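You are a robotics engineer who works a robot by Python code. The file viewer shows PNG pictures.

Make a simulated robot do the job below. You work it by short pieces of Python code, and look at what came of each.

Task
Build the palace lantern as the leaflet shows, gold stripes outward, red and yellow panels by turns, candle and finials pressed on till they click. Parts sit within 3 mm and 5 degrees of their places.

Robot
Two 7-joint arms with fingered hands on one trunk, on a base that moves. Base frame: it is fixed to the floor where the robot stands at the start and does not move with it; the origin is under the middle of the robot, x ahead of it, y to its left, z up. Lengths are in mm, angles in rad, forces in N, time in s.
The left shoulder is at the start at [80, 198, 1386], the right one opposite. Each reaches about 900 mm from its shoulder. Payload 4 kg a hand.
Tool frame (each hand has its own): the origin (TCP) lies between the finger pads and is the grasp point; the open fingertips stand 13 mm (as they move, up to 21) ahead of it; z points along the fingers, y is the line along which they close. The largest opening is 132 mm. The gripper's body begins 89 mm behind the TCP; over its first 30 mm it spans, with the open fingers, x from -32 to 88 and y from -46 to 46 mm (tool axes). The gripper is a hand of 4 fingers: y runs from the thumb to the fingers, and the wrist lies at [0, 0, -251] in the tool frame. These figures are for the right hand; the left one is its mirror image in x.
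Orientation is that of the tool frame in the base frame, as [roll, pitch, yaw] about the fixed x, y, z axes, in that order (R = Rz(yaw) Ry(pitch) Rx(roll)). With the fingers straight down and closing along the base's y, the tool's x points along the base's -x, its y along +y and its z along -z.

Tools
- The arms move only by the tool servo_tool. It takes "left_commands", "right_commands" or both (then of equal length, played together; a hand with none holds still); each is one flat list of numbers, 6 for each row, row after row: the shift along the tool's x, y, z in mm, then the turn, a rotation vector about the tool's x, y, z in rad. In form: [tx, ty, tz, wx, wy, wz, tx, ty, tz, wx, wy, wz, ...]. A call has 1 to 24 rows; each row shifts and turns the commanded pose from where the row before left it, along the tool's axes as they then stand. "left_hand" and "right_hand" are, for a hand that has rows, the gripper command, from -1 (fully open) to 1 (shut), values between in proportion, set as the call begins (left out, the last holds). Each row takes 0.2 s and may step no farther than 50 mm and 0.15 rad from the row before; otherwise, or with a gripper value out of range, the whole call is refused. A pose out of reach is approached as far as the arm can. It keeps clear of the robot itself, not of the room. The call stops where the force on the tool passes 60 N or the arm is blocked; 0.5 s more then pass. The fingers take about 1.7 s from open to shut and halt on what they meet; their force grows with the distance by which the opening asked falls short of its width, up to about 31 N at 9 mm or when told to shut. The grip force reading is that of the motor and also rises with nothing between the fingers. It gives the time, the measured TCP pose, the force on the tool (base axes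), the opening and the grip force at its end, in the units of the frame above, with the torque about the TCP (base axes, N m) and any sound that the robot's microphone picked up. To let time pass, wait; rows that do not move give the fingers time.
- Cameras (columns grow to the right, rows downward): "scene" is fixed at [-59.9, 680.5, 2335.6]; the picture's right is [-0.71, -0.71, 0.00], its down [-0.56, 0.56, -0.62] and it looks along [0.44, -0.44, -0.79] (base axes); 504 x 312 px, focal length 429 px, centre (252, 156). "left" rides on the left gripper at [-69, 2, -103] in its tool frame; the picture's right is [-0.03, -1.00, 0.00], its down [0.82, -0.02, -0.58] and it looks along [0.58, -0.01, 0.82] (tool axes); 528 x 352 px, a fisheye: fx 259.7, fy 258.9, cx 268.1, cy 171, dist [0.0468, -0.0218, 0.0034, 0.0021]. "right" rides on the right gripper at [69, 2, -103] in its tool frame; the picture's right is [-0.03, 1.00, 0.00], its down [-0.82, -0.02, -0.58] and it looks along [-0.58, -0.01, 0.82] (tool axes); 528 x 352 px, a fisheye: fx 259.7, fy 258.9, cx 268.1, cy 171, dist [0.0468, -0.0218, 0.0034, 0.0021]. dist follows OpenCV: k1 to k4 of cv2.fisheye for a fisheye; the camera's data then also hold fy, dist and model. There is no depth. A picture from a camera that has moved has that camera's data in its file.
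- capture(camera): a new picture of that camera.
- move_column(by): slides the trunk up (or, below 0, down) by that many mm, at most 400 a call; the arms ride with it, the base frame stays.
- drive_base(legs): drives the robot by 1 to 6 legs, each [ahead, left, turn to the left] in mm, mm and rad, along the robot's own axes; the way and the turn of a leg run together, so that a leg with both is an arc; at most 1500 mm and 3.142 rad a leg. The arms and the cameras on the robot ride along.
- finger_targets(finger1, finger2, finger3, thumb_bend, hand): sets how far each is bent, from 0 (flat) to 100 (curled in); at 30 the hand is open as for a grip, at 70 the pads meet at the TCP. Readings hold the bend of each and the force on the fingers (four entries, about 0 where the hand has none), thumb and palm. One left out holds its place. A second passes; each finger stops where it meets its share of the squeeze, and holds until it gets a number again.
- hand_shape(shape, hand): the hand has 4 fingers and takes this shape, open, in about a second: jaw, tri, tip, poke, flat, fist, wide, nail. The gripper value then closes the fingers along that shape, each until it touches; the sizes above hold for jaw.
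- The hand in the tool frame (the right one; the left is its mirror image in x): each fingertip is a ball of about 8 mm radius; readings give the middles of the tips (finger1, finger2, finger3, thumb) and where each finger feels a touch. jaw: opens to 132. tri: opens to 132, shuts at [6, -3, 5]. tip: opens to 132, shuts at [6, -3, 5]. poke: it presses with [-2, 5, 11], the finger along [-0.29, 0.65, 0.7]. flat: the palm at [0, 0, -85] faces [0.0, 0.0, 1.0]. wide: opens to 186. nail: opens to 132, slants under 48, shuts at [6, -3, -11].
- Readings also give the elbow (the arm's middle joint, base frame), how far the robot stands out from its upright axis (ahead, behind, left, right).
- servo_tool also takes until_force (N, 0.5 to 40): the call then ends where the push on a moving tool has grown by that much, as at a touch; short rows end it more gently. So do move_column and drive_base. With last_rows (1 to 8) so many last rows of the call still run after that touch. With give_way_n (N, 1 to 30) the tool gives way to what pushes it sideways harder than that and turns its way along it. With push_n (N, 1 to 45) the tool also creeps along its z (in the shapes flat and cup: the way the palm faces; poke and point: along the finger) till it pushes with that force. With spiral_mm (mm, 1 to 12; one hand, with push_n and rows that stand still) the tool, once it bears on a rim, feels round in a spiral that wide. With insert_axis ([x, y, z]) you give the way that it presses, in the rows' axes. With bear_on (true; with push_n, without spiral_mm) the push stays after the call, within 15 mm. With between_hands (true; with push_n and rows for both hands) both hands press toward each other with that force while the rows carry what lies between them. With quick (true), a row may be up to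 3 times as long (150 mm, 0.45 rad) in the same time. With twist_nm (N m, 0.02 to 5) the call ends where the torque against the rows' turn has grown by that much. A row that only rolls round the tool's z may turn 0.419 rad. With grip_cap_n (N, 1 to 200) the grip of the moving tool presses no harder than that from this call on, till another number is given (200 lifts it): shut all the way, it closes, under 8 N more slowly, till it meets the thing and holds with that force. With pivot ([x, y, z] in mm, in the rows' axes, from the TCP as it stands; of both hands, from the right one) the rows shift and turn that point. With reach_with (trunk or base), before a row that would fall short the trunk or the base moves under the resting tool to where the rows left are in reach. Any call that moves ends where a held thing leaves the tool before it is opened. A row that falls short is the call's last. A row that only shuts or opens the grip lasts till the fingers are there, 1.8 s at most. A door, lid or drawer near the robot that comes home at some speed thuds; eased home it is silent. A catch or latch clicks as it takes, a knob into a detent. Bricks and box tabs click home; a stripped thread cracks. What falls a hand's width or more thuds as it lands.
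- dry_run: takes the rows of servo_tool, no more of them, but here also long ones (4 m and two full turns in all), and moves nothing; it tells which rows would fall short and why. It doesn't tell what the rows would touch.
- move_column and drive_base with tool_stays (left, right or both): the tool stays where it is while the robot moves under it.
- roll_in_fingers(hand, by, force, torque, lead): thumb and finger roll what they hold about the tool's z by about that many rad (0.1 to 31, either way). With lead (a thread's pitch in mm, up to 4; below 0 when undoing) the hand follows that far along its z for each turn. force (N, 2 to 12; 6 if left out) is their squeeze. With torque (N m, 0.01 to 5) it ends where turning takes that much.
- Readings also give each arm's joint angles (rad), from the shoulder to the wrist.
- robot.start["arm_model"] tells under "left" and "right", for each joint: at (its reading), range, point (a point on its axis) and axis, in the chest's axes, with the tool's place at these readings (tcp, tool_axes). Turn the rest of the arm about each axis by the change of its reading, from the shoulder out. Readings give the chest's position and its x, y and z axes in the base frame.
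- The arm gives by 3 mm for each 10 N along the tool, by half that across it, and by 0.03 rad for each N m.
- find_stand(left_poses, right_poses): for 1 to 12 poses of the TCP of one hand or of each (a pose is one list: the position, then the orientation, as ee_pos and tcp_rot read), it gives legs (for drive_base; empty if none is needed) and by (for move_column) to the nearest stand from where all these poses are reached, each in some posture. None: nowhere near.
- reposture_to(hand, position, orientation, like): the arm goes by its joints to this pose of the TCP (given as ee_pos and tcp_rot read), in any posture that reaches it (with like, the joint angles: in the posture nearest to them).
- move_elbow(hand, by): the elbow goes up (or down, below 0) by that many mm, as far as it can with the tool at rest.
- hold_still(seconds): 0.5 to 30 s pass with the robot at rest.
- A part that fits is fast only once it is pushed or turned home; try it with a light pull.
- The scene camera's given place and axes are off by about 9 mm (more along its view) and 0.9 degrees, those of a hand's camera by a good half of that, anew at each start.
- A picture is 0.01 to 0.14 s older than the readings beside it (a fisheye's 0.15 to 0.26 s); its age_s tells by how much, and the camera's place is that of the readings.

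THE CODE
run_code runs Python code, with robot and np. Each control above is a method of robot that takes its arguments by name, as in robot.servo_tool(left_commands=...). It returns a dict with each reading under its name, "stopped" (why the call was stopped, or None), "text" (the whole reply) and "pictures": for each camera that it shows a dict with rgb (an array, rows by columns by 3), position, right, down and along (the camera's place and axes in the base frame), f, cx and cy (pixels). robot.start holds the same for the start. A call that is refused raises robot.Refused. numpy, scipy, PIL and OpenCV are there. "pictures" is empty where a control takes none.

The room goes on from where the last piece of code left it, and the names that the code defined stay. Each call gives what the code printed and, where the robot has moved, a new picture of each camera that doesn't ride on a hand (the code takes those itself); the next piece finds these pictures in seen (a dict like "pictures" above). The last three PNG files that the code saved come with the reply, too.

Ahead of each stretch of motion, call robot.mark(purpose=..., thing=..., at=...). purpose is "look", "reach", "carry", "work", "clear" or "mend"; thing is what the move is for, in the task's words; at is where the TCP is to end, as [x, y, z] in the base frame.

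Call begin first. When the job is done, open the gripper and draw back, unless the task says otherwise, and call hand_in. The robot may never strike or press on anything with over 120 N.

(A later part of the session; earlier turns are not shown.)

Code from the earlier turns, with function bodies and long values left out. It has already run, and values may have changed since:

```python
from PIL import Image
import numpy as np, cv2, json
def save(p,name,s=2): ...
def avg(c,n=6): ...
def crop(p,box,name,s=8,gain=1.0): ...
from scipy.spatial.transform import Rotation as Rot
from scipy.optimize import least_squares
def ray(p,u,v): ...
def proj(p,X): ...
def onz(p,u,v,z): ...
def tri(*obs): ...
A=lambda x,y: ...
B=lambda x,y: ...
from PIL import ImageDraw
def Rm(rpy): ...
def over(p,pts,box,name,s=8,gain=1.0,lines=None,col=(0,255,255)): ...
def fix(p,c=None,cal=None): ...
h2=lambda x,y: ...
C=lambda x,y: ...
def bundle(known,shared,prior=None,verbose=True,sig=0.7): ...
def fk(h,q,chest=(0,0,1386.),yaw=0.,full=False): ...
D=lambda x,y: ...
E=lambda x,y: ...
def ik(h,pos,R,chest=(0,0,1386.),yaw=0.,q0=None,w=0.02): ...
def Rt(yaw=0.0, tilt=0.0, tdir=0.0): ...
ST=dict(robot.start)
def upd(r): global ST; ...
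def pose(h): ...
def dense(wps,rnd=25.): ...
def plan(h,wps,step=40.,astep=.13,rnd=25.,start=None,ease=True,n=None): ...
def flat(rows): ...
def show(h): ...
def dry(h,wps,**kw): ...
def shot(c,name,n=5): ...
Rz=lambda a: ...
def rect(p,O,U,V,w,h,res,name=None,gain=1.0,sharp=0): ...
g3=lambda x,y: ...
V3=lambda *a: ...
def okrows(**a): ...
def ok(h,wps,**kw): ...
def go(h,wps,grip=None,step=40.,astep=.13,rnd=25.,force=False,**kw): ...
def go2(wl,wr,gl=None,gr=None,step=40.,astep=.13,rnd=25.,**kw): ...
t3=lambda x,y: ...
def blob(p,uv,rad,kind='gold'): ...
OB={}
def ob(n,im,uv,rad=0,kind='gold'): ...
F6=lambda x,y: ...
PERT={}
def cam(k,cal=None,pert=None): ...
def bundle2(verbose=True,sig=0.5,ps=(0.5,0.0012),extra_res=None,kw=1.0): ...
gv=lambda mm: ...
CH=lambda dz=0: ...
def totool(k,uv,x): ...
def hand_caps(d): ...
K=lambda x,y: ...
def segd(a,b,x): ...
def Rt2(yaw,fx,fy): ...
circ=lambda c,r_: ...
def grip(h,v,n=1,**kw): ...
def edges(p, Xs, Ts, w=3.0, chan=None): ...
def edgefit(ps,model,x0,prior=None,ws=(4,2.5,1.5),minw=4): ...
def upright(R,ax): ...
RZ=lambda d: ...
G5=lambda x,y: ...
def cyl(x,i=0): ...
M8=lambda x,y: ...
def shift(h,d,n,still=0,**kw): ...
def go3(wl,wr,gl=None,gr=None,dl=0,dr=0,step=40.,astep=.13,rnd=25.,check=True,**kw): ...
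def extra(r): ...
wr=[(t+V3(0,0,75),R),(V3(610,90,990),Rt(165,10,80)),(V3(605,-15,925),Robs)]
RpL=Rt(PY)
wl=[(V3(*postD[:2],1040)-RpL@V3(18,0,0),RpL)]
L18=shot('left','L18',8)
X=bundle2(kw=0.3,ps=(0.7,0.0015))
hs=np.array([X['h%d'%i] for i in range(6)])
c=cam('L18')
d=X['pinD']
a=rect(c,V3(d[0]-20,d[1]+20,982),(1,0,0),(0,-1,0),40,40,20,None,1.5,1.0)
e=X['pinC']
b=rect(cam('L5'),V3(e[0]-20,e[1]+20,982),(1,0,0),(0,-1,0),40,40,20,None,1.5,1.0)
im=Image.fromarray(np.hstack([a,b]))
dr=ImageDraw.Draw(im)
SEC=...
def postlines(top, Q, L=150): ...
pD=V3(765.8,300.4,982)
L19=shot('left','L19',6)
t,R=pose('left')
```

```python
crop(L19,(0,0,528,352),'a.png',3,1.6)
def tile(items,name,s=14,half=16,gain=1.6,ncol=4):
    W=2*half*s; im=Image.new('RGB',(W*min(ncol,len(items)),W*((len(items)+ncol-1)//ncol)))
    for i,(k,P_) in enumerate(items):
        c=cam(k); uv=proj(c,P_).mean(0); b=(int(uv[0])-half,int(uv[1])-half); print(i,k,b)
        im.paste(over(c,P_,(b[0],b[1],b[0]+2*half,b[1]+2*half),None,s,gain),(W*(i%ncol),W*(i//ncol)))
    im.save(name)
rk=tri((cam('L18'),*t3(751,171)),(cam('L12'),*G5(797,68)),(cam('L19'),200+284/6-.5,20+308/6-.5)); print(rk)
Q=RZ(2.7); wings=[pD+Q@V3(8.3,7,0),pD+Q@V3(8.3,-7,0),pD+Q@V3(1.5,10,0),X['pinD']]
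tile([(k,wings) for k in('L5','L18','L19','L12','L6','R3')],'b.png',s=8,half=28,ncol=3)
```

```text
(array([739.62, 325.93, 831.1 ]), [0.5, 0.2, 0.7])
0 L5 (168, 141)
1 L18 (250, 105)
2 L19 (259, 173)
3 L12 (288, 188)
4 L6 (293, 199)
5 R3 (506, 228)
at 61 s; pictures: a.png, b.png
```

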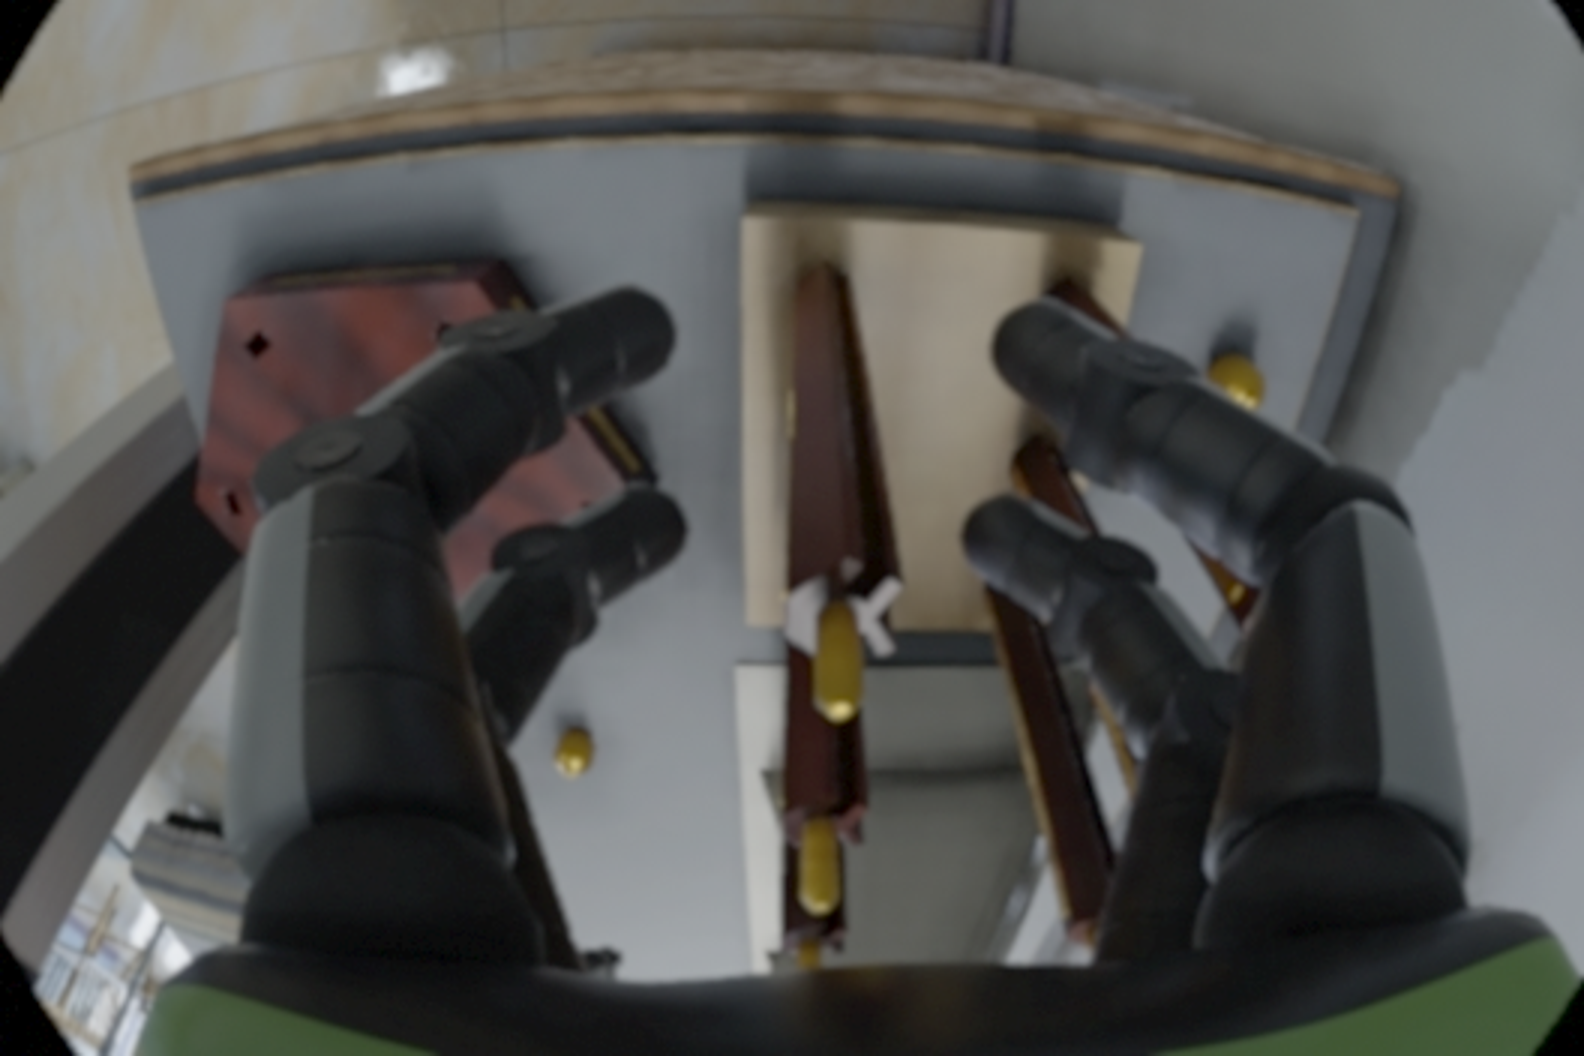

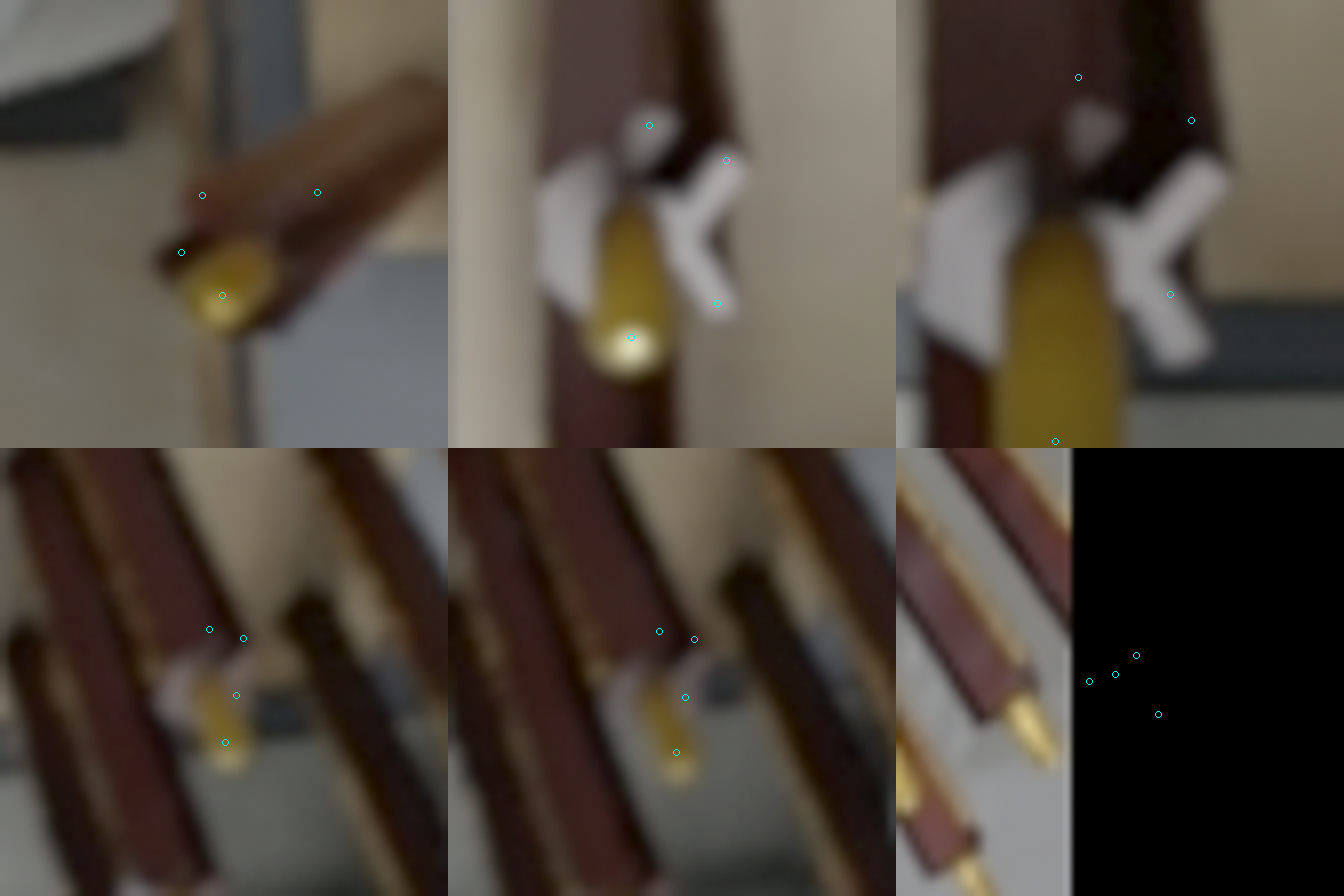

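```python
T8=lambda b,x,y:(b[0]+x/8-.5,b[1]+y/8-.5)
ob('w1','L18',T8((250,105),279,167)); ob('w1','L19',T8((259,173),307,175)); ob('w1','L12',T8((288,188),245,216)); ob('w1','L6',T8((293,199),248,220))
ob('w2','L18',T8((250,105),270,302)); ob('w2','L19',T8((259,173),287,343))
ob('w3','L18',T8((250,105),202,128)); ob('w3','L19',T8((259,173),196,130))
ob('pinD','L19',t3(838,699)); ob('pinD','L18',T8((250,105),181,340)); ob('pinD','L12',T8((288,188),227,304)); ob('pinD','L6',T8((293,199),231,315))
ob('pinE','L19',t3(820,895))
ob('h3','L19',t3(257,345),8,'dark'); ob('h2','L19',t3(233,502),5,'dark')
ob('rk1','L18',t3(751,171)); ob('rk1','L19',t3(742,215)); ob('rk1','L12',G5(797,68)); ob('rk1','L7',t3(905,672))
ob('rk2','L18',t3(1073,193)); ob('rk2','L19',t3(1141,243)); ob('rk2','L12',G5(1122,50))
ob('rk3','L18',t3(751,527)); ob('rk3','L19',t3(748,626)); ob('rk3','L12',G5(798,411))
X=bundle2(verbose=False,kw=0.3,ps=(0.7,0.0015))
for n in('w1','w2','w3','pinD','pinE','pinF','rk1','rk2','rk3'): print(n,X[n],' '.join('%s:%.1f'%(k,np.linalg.norm(proj(cam(k),X[n])[0]-uv)) for k,uv in OB[n].items()))
print(PERT['L18'],PERT['L19'])
t,R=pose('left'); t=t+PERT['L19'][:3]; wm=(X['w1']+X['w2'])/2; print('wing mid in tool',R.T@(wm-t),'pin',R.T@(X['pinD']-t))
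```

```text
scene [-0.43  1.31  5.31] [-17.28  -5.52   2.85] sd [5.42 5.78 4.48] [3.23 2.99 2.83]
left [-4.09  6.45  1.22] [ 6.69  2.95 -4.34] sd [0.79 0.94 1.09] [2.11 1.81 1.61]
right [-1.57  2.99 -1.37] [-2.45  0.38 -1.73] sd [0.77 1.03 1.02] [2.42 1.91 1.57]
w1 [773.11 309.07 987.99] L18:0.2 L19:0.3 L12:1.5 L6:1.4
w2 [773.7  297.05 989.04] L18:0.0 L19:0.0
w3 [766.52 312.56 988.79] L18:0.1 L19:0.1
pinD [ 765.66  300.   1002.92] L5:0.3 L12:0.3 L18:0.7 L19:0.2 L6:0.3
pinE [ 768.36  241.37 1003.22] L5:0.2 L12:0.6 L18:0.5 L19:0.1
pinF [ 770.85  180.85 1001.89] L5:0.2 L12:0.2 L18:0.1
rk1 [739.12 326.13 834.11] L18:0.6 L19:0.1 L12:0.6 L7:1.9
rk2 [868.75 331.99 834.82] L18:0.0 L19:0.1 L12:0.2
rk3 [747.7  159.78 839.12] L18:0.1 L19:0.1 L12:0.0
[ 0.24 -0.58  0.02  0.    0.    0.  ] [-0.48  0.18 -0.45  0.   -0.   -0.  ]
wing mid in tool [ 18.33  -7.52 -18.72] pin [ 20.99   0.37 -33.13]
at 61 s; pictures: none, as the robot has not moved
```

```python
robot.mark(purpose='reach',thing='post',at=[765,318,971])
r=upd(robot.servo_tool(left_commands=[2.7,0.2,0,0,0,0]+[0]*6*8,left_hand=1.0)); extra(r); show('left'); print(ST['left_fingertips'],r.get('left_touch'),ST['left_finger forces'])
L20=shot('left','L20',6); t,R=pose('left')
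over(cam('L20'),None,(180,20,370,250),'a.png',5,1.7,postlines(V3(765.7,300.1,985),RZ(2.7)))
```

```text
{'left_mean force': [0.04, 0.03, -0.13], 'right_mean force': [-0.04, -0.03, 0.02]} []
left pos [764.9 317.3 971.6] rot [3.141, 0.003, -1.524] F [0.0, 1.2, -0.2] T [0.01, 0.0, -0.01] open 2.1 grip 28.1 q [0.26, 0.447, 0.396, 0.997, 2.283, 2.323, -1.15] chest z 1413.2 t 63.3
[[-18.0, 4.5, 5.8], [17.8, 14.1, 4.5], [17.7, -14.4, 5.2], [-17.4, -7.2, 5.5]] [None, [19.1, 7.8, 4.5], [18.8, -8.0, 5.3], None] [0.0, 3.0, 3.0, 0.0, 0.0, 0.0]
at 63 s; pictures: scene, a.png
```

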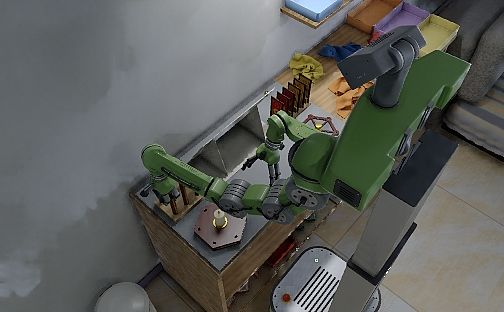

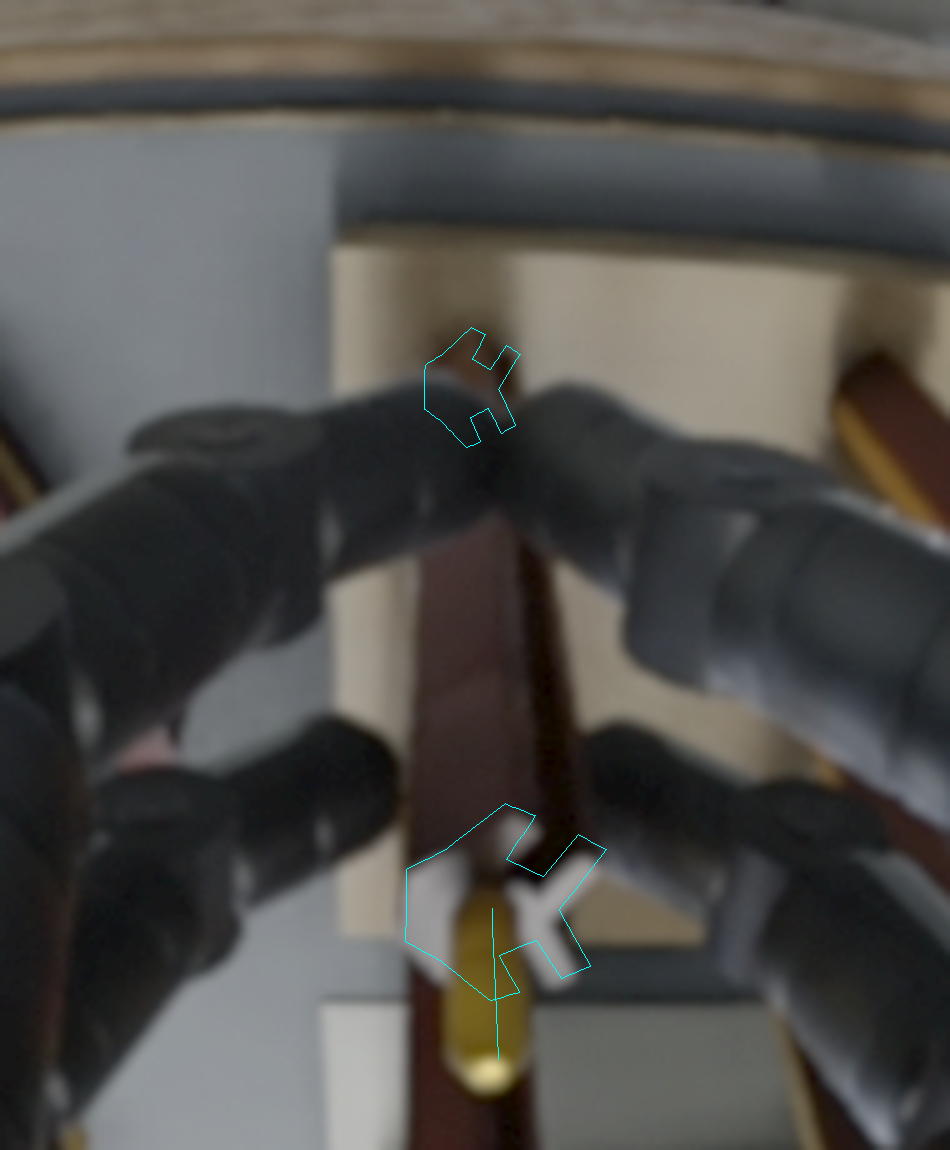

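```python
print(ST['left_bend'])
def fingers(h,**kw):
    r=upd(robot.finger_targets(hand=h,**kw)); extra(r); show(h); print(' tips',ST[h+'_fingertips'],r.get(h+'_touch'),ST[h+'_finger forces'],ST[h+'_bend']); return r
r=fingers('left',finger1=50,thumb_bend=50,finger2=78,finger3=78)
L21=shot('left','L21',6)
over(cam('L21'),None,(180,20,370,250),'a.png',5,1.7,postlines(V3(765.7,300.1,985),RZ(2.7)))
```

```text
[71.0, 66.0, 66.0, 70.0]
{'left_mean force': [-0.06, -0.23, 0.14], 'right_mean force': [-0.05, -0.05, 0.05]} []
left pos [765.  317.3 971.6] rot [3.141, 0.003, -1.524] F [-0.2, 1.0, -0.2] T [-0.01, -0.01, 0.0] open 55.5 grip 11.0 q [0.26, 0.447, 0.396, 0.997, 2.283, 2.323, -1.15] chest z 1413.2 t 64.5
 tips [[-18.2, 29.1, 5.7], [18.7, 13.7, 4.0], [18.8, -13.4, 5.5], [-18.0, -40.4, 6.4]] [None, [19.0, 7.8, 3.6], [18.6, -7.0, 5.1], None] [0.0, 10.8, 11.6, 0.0, 0.1, 0.1] [57.0, 67.0, 67.0, 51.0]
at 64 s; pictures: scene, a.png
```

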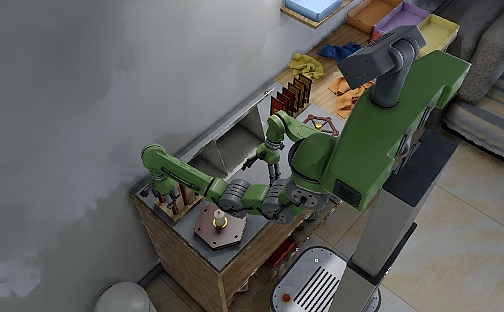

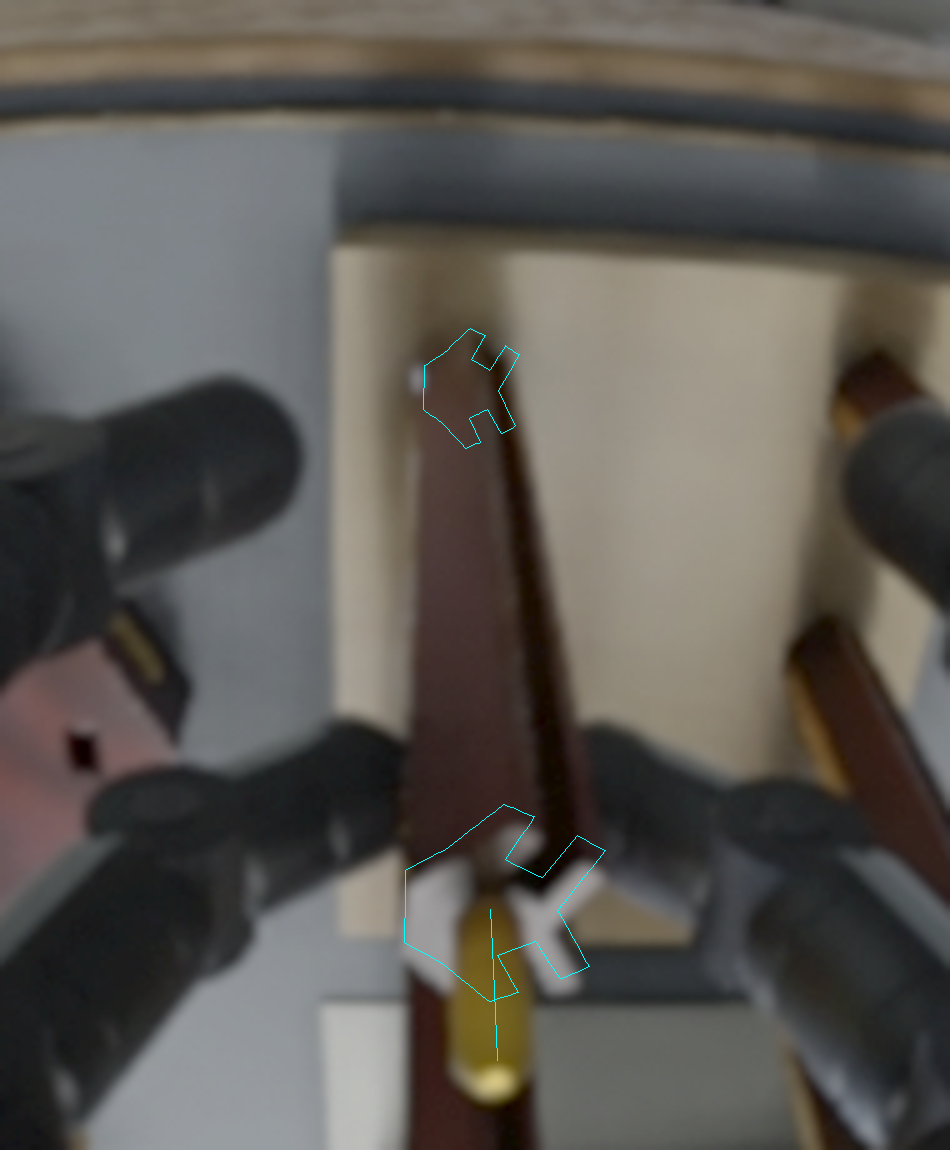

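```python
hs=np.array([X['h%d'%i] for i in range(6)]); hc=hs.mean(0)
ha=np.degrees(np.angle(np.mean([np.exp(6j*np.arctan2(*(h-hc)[1::-1])) for h in hs]))/6); print(hc,ha,np.hypot(*(hs-hc)[:,:2].T).mean())
HANG=[ha-60,ha-120,ha+180,ha+120,ha+60,ha]   # outward heading of h0..h5
HP=lambda i,z=None:V3(hc[0]+85*np.cos(np.radians(HANG[i])),hc[1]+85*np.sin(np.radians(HANG[i])),hc[2] if z is None else z)
t,R=pose('left')
Rh=Rt(HANG[2]-90); pin_t=V3(19,0,5)
tgt=HP(2,971.6-5+5.5+36)-Rh@pin_t; print(tgt)
wl=[(t+V3(0,0,55),R),(V3(640,320,1028),R),(V3(545,290,1022),Rh),(tgt,Rh)]
robot.mark(purpose='carry',thing='post',at=[518,224,977])
r=go('left',wl,step=32,rnd=22)
print(ST['left_finger forces'],r.get('left_touch'))
L22=shot('left','L22',8); R22=shot('right','R22',8)
crop(L22,(150,0,400,250),'a.png',5,1.7); over(cam('R22'),hs,(200,130,380,300),'b.png',7,1.4)
```

```text
[602.99 209.07 840.66] 2.503522795477686 84.88655271411305
[ 517.24  224.34 1013.1 ]
DRY: left hand would fall short: row 11, 12 (row 11: the arm would meet the robot's body; short by 28.0 mm and 0.0 rad; no clear posture reaches the last pose from here; it does with the base 71.0 mm ahead and 71.0 to the left; it does with the tool turned by [0.017, -0.262, 0.0] rad about the base axes; with reach_with the robot looks for a place from which the rows are in reach)
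Traceback (most recent call last):
  File "code55", line 11, in <module>
    r=go('left',wl,step=32,rnd=22)
  File "code16", line 12, in go
    if not force and not ok(h,wps,step=step,astep=astep,rnd=rnd): raise RuntimeError('out of reach')
                                                                  ^^^^^^^^^^^^^^^^^^^^^^^^^^^^^^^^^^
RuntimeError: out of reach
at 64 s; pictures: scene
```

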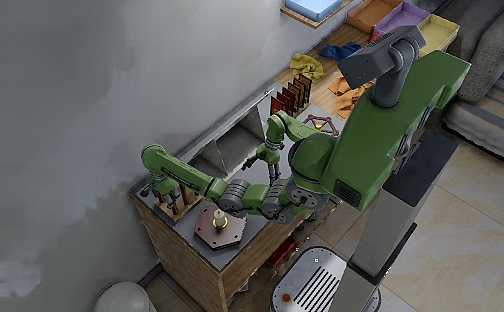

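```python
t,R=pose('left')
def yawpath(y0,y1,p0,p1,n=4): return [(p0+(p1-p0)*s,Rt(y0+(y1-y0)*s)) for s in np.linspace(0,1,n+1)[1:]]
for i in range(6):
    for base_yaw in (HANG[i]-90,HANG[i]+90):
        for y in (base_yaw-360,base_yaw,base_yaw+360):
            if not -50<y<340: continue
            for px in (19,-18):
                Rh=Rt(y); a=HP(i,1008)-Rh@V3(px,0,5); b=HP(i,970)-Rh@V3(px,0,5)
                w=[(t+V3(0,0,55),R)]+yawpath(92.7,y,t+V3(0,0,55),V3(660,209,1025))+[(a,Rh),(b,Rh)]
                rows=np.vstack([plan('left',[w[k]],start=(w[k-1] if k else pose('left')),n=2,ease=False)[0] for k in range(len(w))])
                tx=robot.dry_run(left_commands=flat(rows))['text'].split('\n')[0]
                print(i,round(y),px,a.round(0),tx[:150])
```

```text
0 213 19 [ 633.  127. 1013.] every row is in reach
0 213 -18 [ 664.  147. 1013.] every row is in reach
0 33 19 [ 665.  148. 1013.] every row is in reach
0 33 -18 [ 633.  128. 1013.] every row is in reach
1 153 19 [ 547.  142. 1013.] every row is in reach
1 153 -18 [ 580.  125. 1013.] every row is in reach
1 -27 19 [ 581.  125. 1013.] left hand would fall short: row 10, 11 (row 10: joint 3, 7 at its end (1 is at the shoulder); short by 4.0 mm and 0.052 rad; another posture of the ar
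1 -27 -18 [ 548.  142. 1013.] left hand would fall short: row 10, 11 (row 10: joint 3, 7 at its end (1 is at the shoulder); short by 4.0 mm and 0.052 rad; another posture of the ar
1 333 19 [ 581.  125. 1013.] every row is in reach
1 333 -18 [ 548.  142. 1013.] every row is in reach
2 93 19 [ 517.  224. 1013.] left hand would fall short: row 12, 13 (row 12: the arm would meet the robot's body; short by 46.0 mm and 0.0 rad; another posture of the arm reaches 
2 93 -18 [ 519.  187. 1013.] every row is in reach
2 273 19 [ 519.  186. 1013.] every row is in reach
2 273 -18 [ 517.  223. 1013.] left hand would fall short: row 12, 13 (row 12: the arm would meet the robot's body; short by 48.0 mm and 0.0 rad; another posture of the arm reaches 
3 33 19 [ 573.  291. 1013.] every row is in reach
3 33 -18 [ 542.  271. 1013.] every row is in reach
3 213 19 [ 541.  271. 1013.] every row is in reach
3 213 -18 [ 572.  290. 1013.] every row is in reach
4 -27 19 [ 659.  276. 1013.] left hand would fall short: row 10, 11, 12, 13, 14 (row 10: joint 3, 7 at its end (1 is at the shoulder); short by 4.0 mm and 0.052 rad; another postu
4 -27 -18 [ 626.  293. 1013.] left hand would fall short: row 10, 11, 12, 13, 14 (row 10: joint 3, 7 at its end (1 is at the shoulder); short by 4.0 mm and 0.052 rad; another postu
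4 333 19 [ 659.  276. 1013.] every row is in reach
4 333 -18 [ 626.  293. 1013.] every row is in reach
4 153 19 [ 625.  293. 1013.] every row is in reach
4 153 -18 [ 658.  276. 1013.] every row is in reach
5 273 19 [ 689.  194. 1013.] every row is in reach
5 273 -18 [ 687.  231. 1013.] every row is in reach
5 93 19 [ 687.  232. 1013.] every row is in reach
5 93 -18 [ 689.  195. 1013.] every row is in reach
at 64 s; pictures: scene
```

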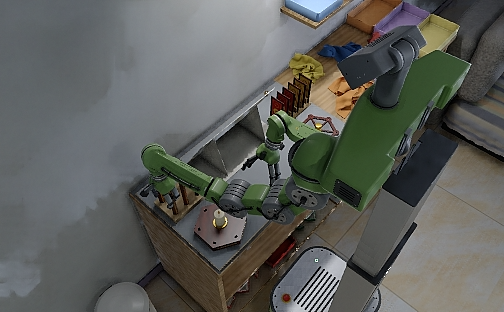

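```python
Rh=Rt(HANG[3]-90); tgt=HP(3,1008)-Rh@pin_t
wl=[(t+V3(0,0,55),R),(V3(660,315,1024),Rt(60)),(tgt,Rh)]
robot.mark(purpose='carry',thing='post',at=[573,291,977])
r=go('left',wl,step=32,rnd=22)
print(ST['left_finger forces'],r.get('left_touch'))
L22=shot('left','L22',8); R22=shot('right','R22',8)
crop(L22,(150,0,400,260),'a.png',5,1.7); over(cam('R22'),hs,(220,170,350,300),'b.png',9,1.4)
```

```text
left pos [ 573.4  290.9 1012.2] rot [-3.14, -0.007, -2.573] F [-0.9, 0.3, -1.0] T [0.0, -0.04, 0.0] open 56.4 grip 10.6 q [0.379, -0.613, 1.37, 1.199, 2.105, 2.571, -2.501] chest z 1417.5 t 67.2
 err [ 0.06 -0.06 -0.8 ] [-0.29  0.29  0.07]
[0.1, 10.4, 11.4, 0.1, 0.0, 0.0] [None, [19.3, 7.6, 4.8], [19.4, -8.7, 4.7], None]
at 67 s; pictures: scene, a.png, b.png
```

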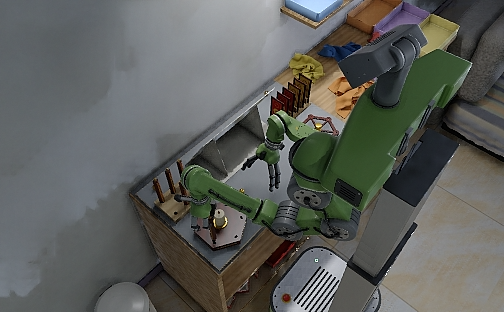

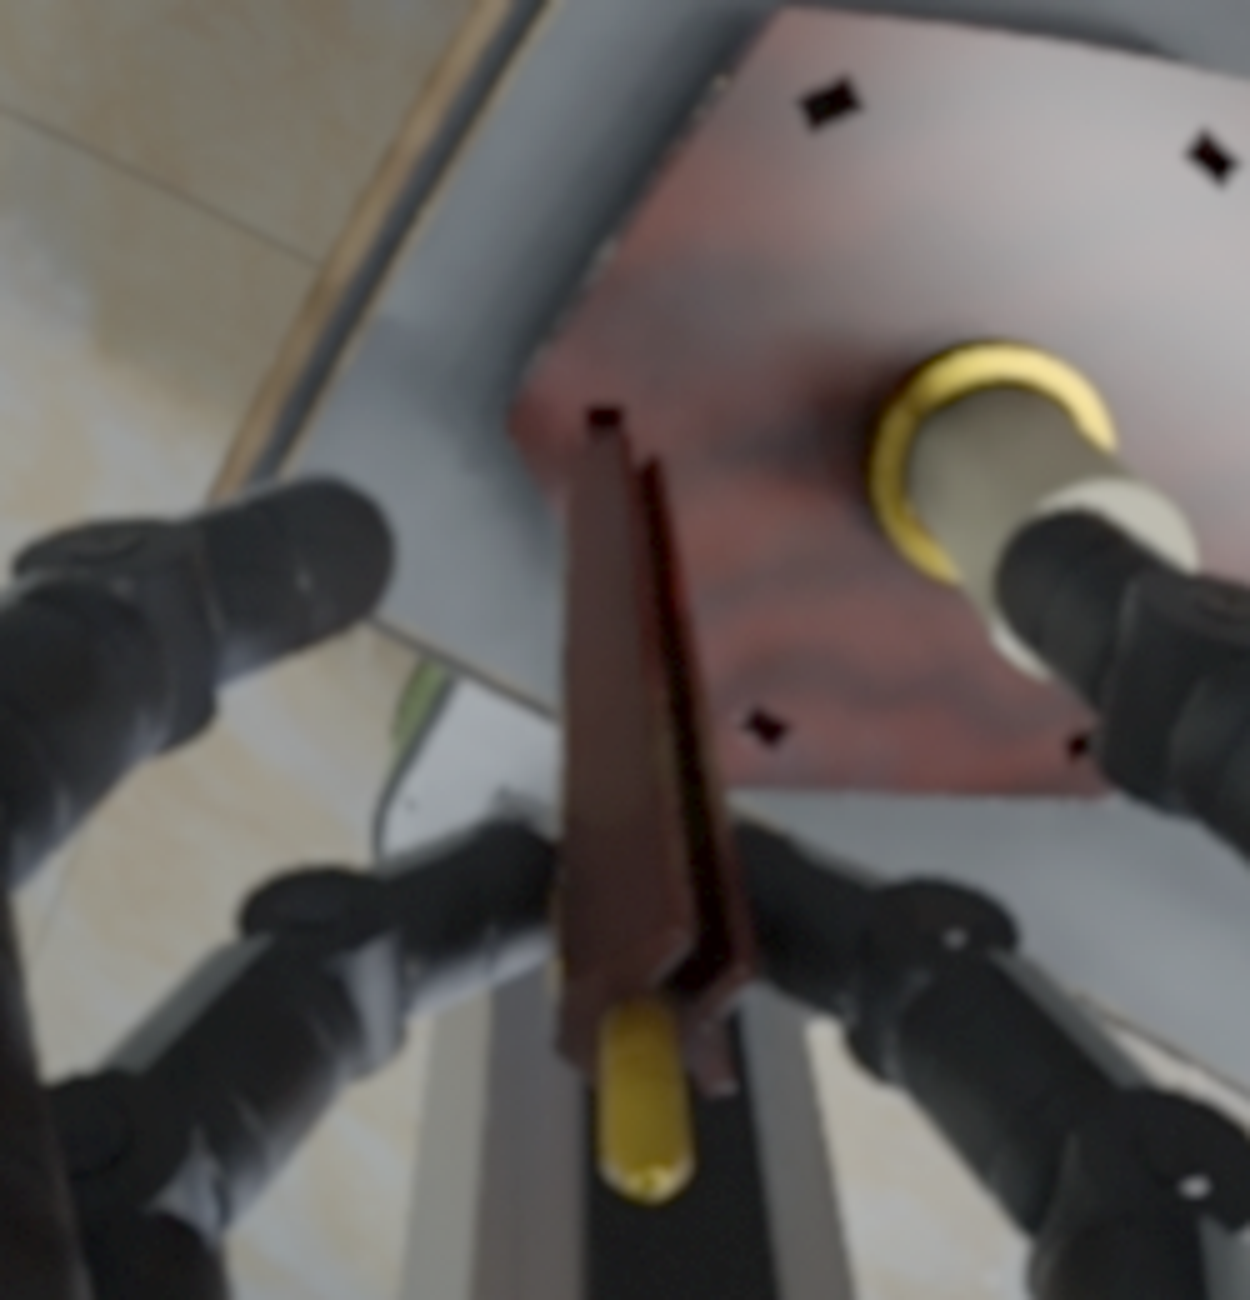

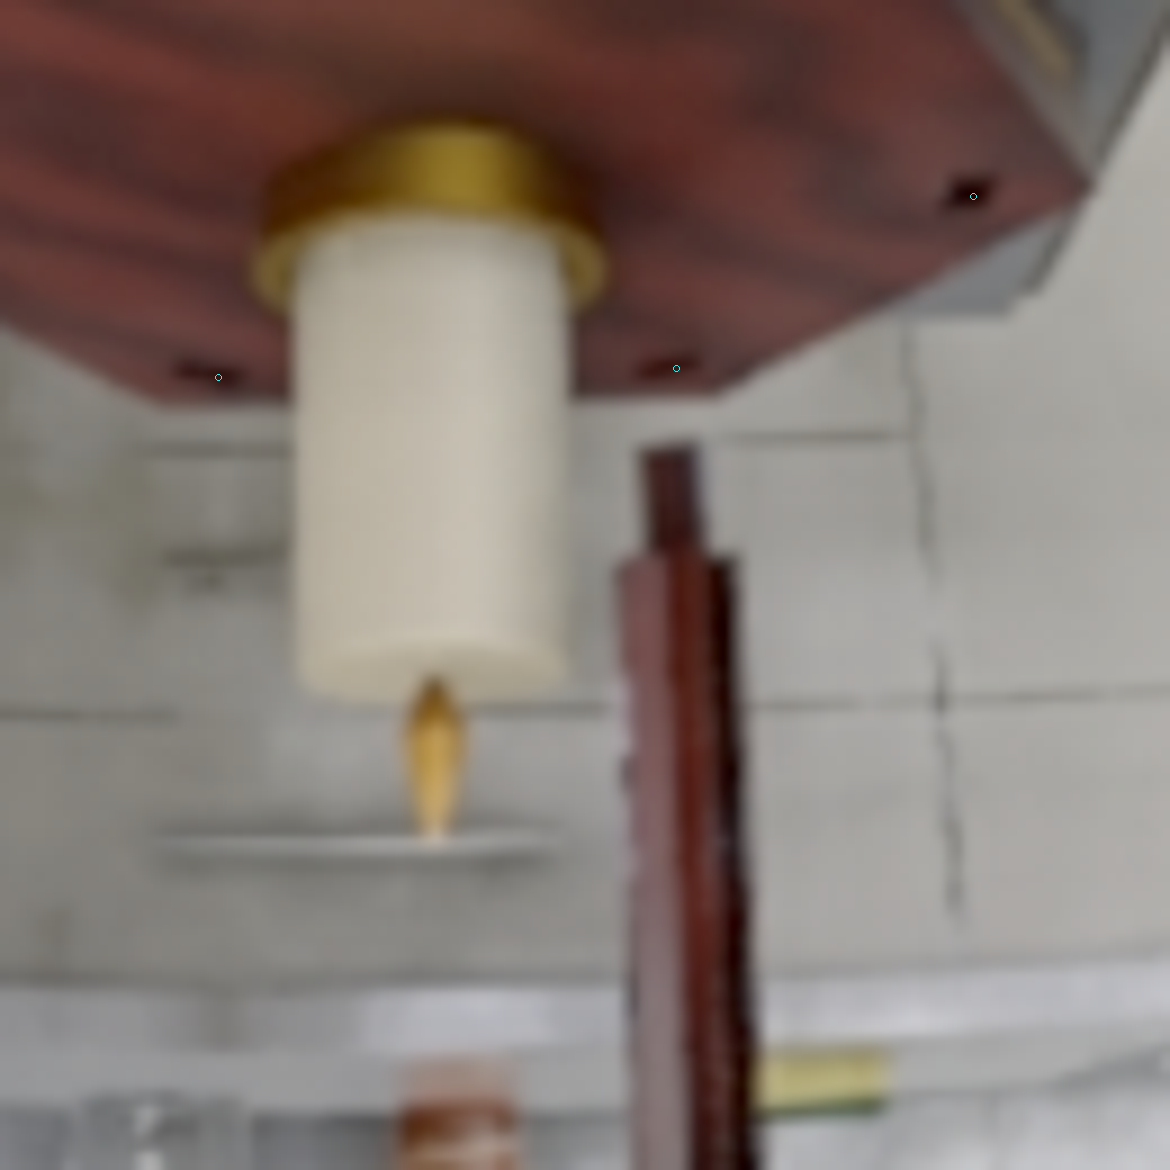

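```python
BD=dict(Rc=110.,hr=7.5,ht=12.)
def seg(a,b,n,m=0.12):
    a=np.array(a,float);b=np.array(b,float); s=np.linspace(m,1-m,n); return a+s[:,None]*(b-a),np.tile((b-a)/np.linalg.norm(b-a),(n,1))
def cat(L): return np.vstack([l[0] for l in L]),np.vstack([l[1] for l in L])
def basemodel(holes=range(6),sides=range(6),bd=None):
    bd=bd or BD; L=[]
    cor=lambda i:V3(hc[0]+bd['Rc']*np.cos(np.radians(HANG[i%6])),hc[1]+bd['Rc']*np.sin(np.radians(HANG[i%6])),hc[2])
    for i in sides: L.append(seg(cor(i),cor(i+1),12,.06))
    for i in holes:
        Q=RZ(HANG[i]); c=HP(i); v=[c+Q@V3(sx*bd['hr']/2,sy*bd['ht']/2,0) for sx,sy in((1,1),(-1,1),(-1,-1),(1,-1))]
        for k in range(4): L.append(seg(v[k],v[(k+1)%4],3,.3))
    return cat(L)
def moved(c,d):
    q=dict(c); Rr=Rot.from_rotvec(np.array(d[3:6])/1000).as_matrix(); q['position']=c['position']+d[:3]
    for a in('right','down','along'): q[a]=Rr@c[a]
    return q
def fingermask(k,Xs):
    # True where a point is not hidden by this hand's own fingers or palm (grey and dark pixels near it)
    c=cam(k); uv=proj(c,Xs); a=c['rgb'].astype(float); H,W=a.shape[:2]
    dark=((a.max(2)-a.min(2))<14)&(a.mean(2)<75)
    dark=cv2.morphologyEx(dark.astype(np.uint8),cv2.MORPH_OPEN,np.ones((13,13),np.uint8)); dark=cv2.dilate(dark,np.ones((7,7),np.uint8))
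    ins=(uv[:,0]>4)&(uv[:,0]<W-5)&(uv[:,1]>3)&(uv[:,1]<310); u=np.clip(uv.round().astype(int),0,[W-1,H-1])
    return ins&(dark[u[:,1],u[:,0]]==0)
def camfit(k,model,dims=None,pri=(1.5,1.5,1.0,2.,2.,2.),ws=(2.5,1.8,1.3),verbose=True):
    PERT.pop(k,None); c0=cam(k); vis=fingermask(k,model(dims)[0]); x=np.zeros(6) if dims is None else np.concatenate([np.zeros(6),dims])
    for w in ws:
        M=model(x[6:] if dims is not None else None); e=edges(moved(c0,x),M[0][vis],M[1][vis],w=w)
        def f(x):
            M=model(x[6:] if dims is not None else None)
            return np.concatenate([((proj(moved(c0,x),M[0][vis])-e[0])*e[1]).sum(1)*np.minimum(1,e[2]/15)/.3,x[:6]/np.array(pri)])
        s=least_squares(f,x,loss='cauchy'); x=s.x
    PERT[k]=np.concatenate([x[:3],x[3:6]/1000])
    if verbose: print(k,x,'n',vis.sum(),'med',round(float(np.median(np.abs(s.fun))*.3),2))
    return vis
for k in('R12','R15','L5','L22'):
    camfit(k,lambda d:basemodel(bd=dict(Rc=d[0],hr=d[1],ht=d[2])),np.array([110.,7.5,12.]),ws=(4,2.5,1.8,1.3))
over(cam('L22'),basemodel()[0],(230,0,420,180),'a.png',6,1.5)
```

```text
R12 [ -0.21  -0.25   0.07  -0.88   0.25   0.65 106.55   8.11  12.18] n 74 med 0.1
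R15 [  0.03   0.65   0.23  -0.92  -1.63  10.45 106.65   8.23  12.12] n 67 med 0.13
L5 [ -1.04  -0.3    0.36  -3.17  -0.85   0.35 106.33   7.12  11.48] n 118 med 0.13
L22 [  0.2   -0.76   0.18  -2.19  -0.12   2.56 106.44   7.27  11.46] n 84 med 0.11
at 67 s; pictures: a.png
```

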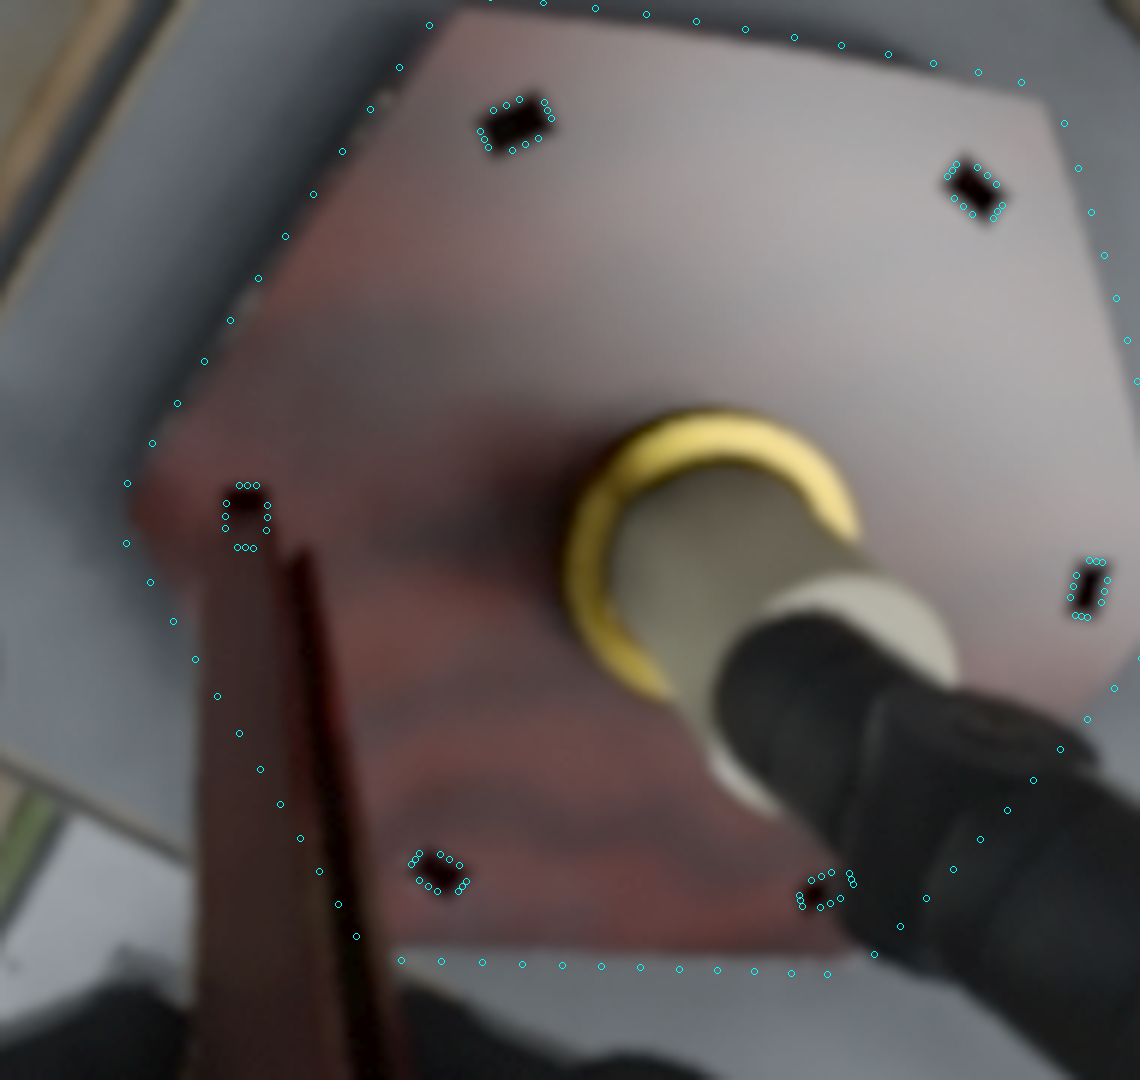

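```python
BD=dict(Rc=106.5,hr=7.9,ht=11.9)
PD=dict(L=150.,T=20.,tr=7.2,tt=11.2,pin=19.,pr=3.)
half=[(-8.3,4.3),(1.5,12.7),(4.3,11.4),(1.0,5.6),(4.4,3.6),(7.7,9.4),(10.3,7.9)]
SEC=np.array(half+[(5.8,0)]+[(a,-b) for a,b in half[::-1]]+[half[0]])
def pQ(x): return Rot.from_rotvec([x[3]/100,x[4]/100,0]).as_matrix()@RZ(x[5])
def silh(c,top,Q,poly,z):
    P=np.array([top+Q@V3(a,b,z) for a,b in poly]); o=c['position']; v=P.mean(0)-o; s=np.cross(v,Q[:,2]); s/=np.linalg.norm(s)
    f=((P-o)@s)/((P-o)@(v-Q[:,2]*(v@Q[:,2]))); return poly[f.argmin()],poly[f.argmax()]
def postmodel(c,x,own,pd=None,zlow=None):
    pd=pd or PD; top=V3(*x[:3]); Q=pQ(x); L=pd['L']; P=lambda s,z:top+Q@V3(s[0],s[1],z); out=[]
    cl=Q.T@(c['position']-top)
    for s in silh(c,top,Q,SEC[:-1],-L/2): out.append(seg(P(s,-L),P(s,-45 if own else -5),14 if own else 22,.03))
    if own:
        sg=np.sign(cl[1]); h=[(a,b*sg) for a,b in half]
        for a,b,n in((0,1,5),(1,2,2),(5,6,2)):
            if zlow is None: out.append(seg(P(h[a],-L),P(h[b],-L),n,.25))
            out.append(seg(P(h[a],0),P(h[b],0),n,.25))
        for s in (h[2],): out.append(seg(P(s,-L),P(s,-10),10,.05))
        pc=P((0,0),pd['pin']); v=pc-c['position']; v/=np.linalg.norm(v); e1=np.cross(v,Q[:,2]); e1/=np.linalg.norm(e1); e2=np.cross(e1,v)
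        for sg in(1,-1): out.append(seg(P((0,0),4)+sg*pd['pr']*e1,pc+sg*pd['pr']*e1,5))
        a=np.radians([30,60,90,120,150]); out.append((pc+pd['pr']*(np.cos(a)[:,None]*e1+np.sin(a)[:,None]*e2),-np.sin(a)[:,None]*e1+np.cos(a)[:,None]*e2))
    elif zlow is None:
        tn=np.array([(sx*pd['tr']/2,sy*pd['tt']/2) for sx,sy in((1,1),(-1,1),(-1,-1),(1,-1))])
        for s in silh(c,top,Q,tn,-L): out.append(seg(P(s,-L-pd['T']+2),P(s,-L-5),8))
        for k in range(4):
            a,b=tn[k],tn[(k+1)%4]; m=(a+b)/2
            if m@(cl[:2]-m)>0 and abs(np.cross(np.append(b-a,0),np.append(cl[:2],0))[2])/np.linalg.norm(cl[:2])>5: out.append(seg(P(a,-L-pd['T']),P(b,-L-pd['T']),3,.3))
    return cat(out)
def postfit(kl,kr,x0,dims=False,name='a.png',ws=(3,2,1.5,1.2),prior=(3,3,2,3,3,3)):
    cs=[cam(k) for k in(kl,kr) if k]
    def model(x,i):
        pd=dict(PD)
        if dims: pd.update(L=x[6],T=x[7],pin=x[8])
        P,T=postmodel(cs[i],x,i==0,pd); return P[vis[i]],T[vis[i]]
    vis=[]
    for i,c in enumerate(cs):
        uv=proj(c,postmodel(c,x0,i==0)[0]); vis.append((uv[:,1]<312)&(uv[:,1]>3))
    x,sd,m=edgefit(cs,model,list(x0)+([PD['L'],PD['T'],PD['pin']] if dims else []),np.array(list(prior)+([3,3,3] if dims else [])),ws=ws)
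    ims=[]
    for i,c in enumerate(cs):
        P=model(x,i)[0]; uv=proj(c,P); u0=int(uv[:,0].mean()); v0=int(uv[:,1].min())-18; H=int(np.ptp(uv[:,1]))+30; s=max(3,int(1000/H))
        ims.append(over(c,P,(u0-int(300/s),v0,u0+int(300/s),v0+H),None,s,1.7 if i==0 else 1.3))
    im=Image.new('RGB',(sum(a.width for a in ims),max(a.height for a in ims))); o=0
    for a in ims: im.paste(a,(o,0)); o+=a.width
    im.save(name); print('post',x,'sd',sd,'med',round(m,2)); return x
camfit('L22',lambda d:basemodel(holes=(4,5,0,2),sides=(3,4,5,1)))
camfit('R22',lambda d:basemodel(holes=(0,1,2,5),sides=(0,1,5,2,4)))
t,R=pose('left'); top=t+R@V3(20,0,-14.5)
xp=postfit('L22','R22',[*top,0,0,HANG[3]+180],dims=True)
print('tenon tip',xp[:3]-pQ(xp)[:,2]*(xp[6]+xp[7]),'socket',HP(3))
```

```text
L22 [ 0.01 -1.04  0.35 -1.51 -0.11  3.96] n 69 med 0.17
R22 [ 1.2   1.89 -1.4   3.58 -0.8   7.48] n 108 med 0.11
post [ 557.24  278.68 1025.18   -0.07    0.33  315.3   145.93   21.46   20.24] sd [0.23 0.21 2.44 0.21 0.21 0.75 3.33 2.25 2.42] med 0.16
tenon tip [556.69 278.57 857.79] socket [557.32 280.75 840.66]
at 67 s; pictures: a.png
```

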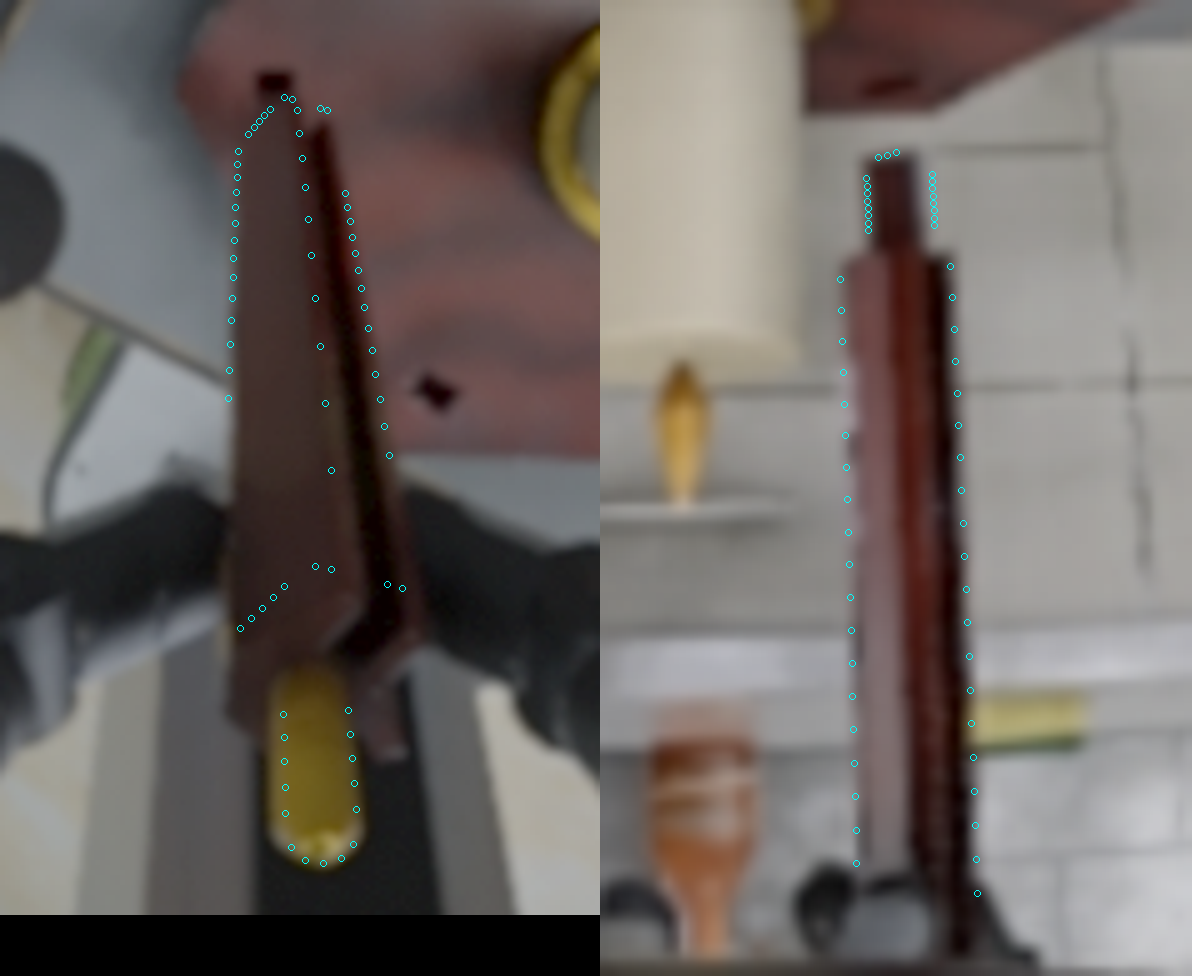

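```python
def grid(a,res,stepmm,name=None,center=True):
    im=Image.fromarray(a); dr=ImageDraw.Draw(im); H,W=a.shape[:2]
    for k in np.arange(0,W,res*stepmm): dr.line([k,0,k,H],fill=(0,255,255) if abs(k-W/2)<1 else (60,120,120))
    for k in np.arange(0,H,res*stepmm): dr.line([0,k,W,k],fill=(0,255,255) if abs(k-H/2)<1 else (60,120,120))
    if name: im.save(name)
    return im
def side(ims,name):
    im=Image.new('RGB',(sum(a.width for a in ims),max(a.height for a in ims))); o=0
    for a in ims: im.paste(a,(o,0)); o+=a.width
    im.save(name)
Q=RZ(2.7); c0=V3(765.6,300,986.5)
side([grid(rect(cam(k),c0+Q@V3(-16,16,0),Q[:,0],-Q[:,1],32,32,24,None,1.5,0.5),24,4) for k in('L19','L18')],'a.png')
# observer: vertical plane through the socket, facing the camera
c=cam('R22'); v=HP(3)-c['position']; v[2]=0; v/=np.linalg.norm(v); e=np.cross(v,[0,0,1]); print(v,e)
a=grid(rect(c,HP(3,890)-20*e,e,(0,0,-1),40,55,18,None,1.3,0.5),18,5)
t,R=pose('left')
b=grid(rect(cam('L22'),t+R@V3(19-16,16,-16),-R[:,1],R[:,0],32,32,24,None,2.0,0.5),24,4)
side([a,b],'b.png')
```

```text
[-0.13  0.99  0.  ] [ 0.99  0.13 -0.  ]
at 67 s; pictures: a.png, b.png
```

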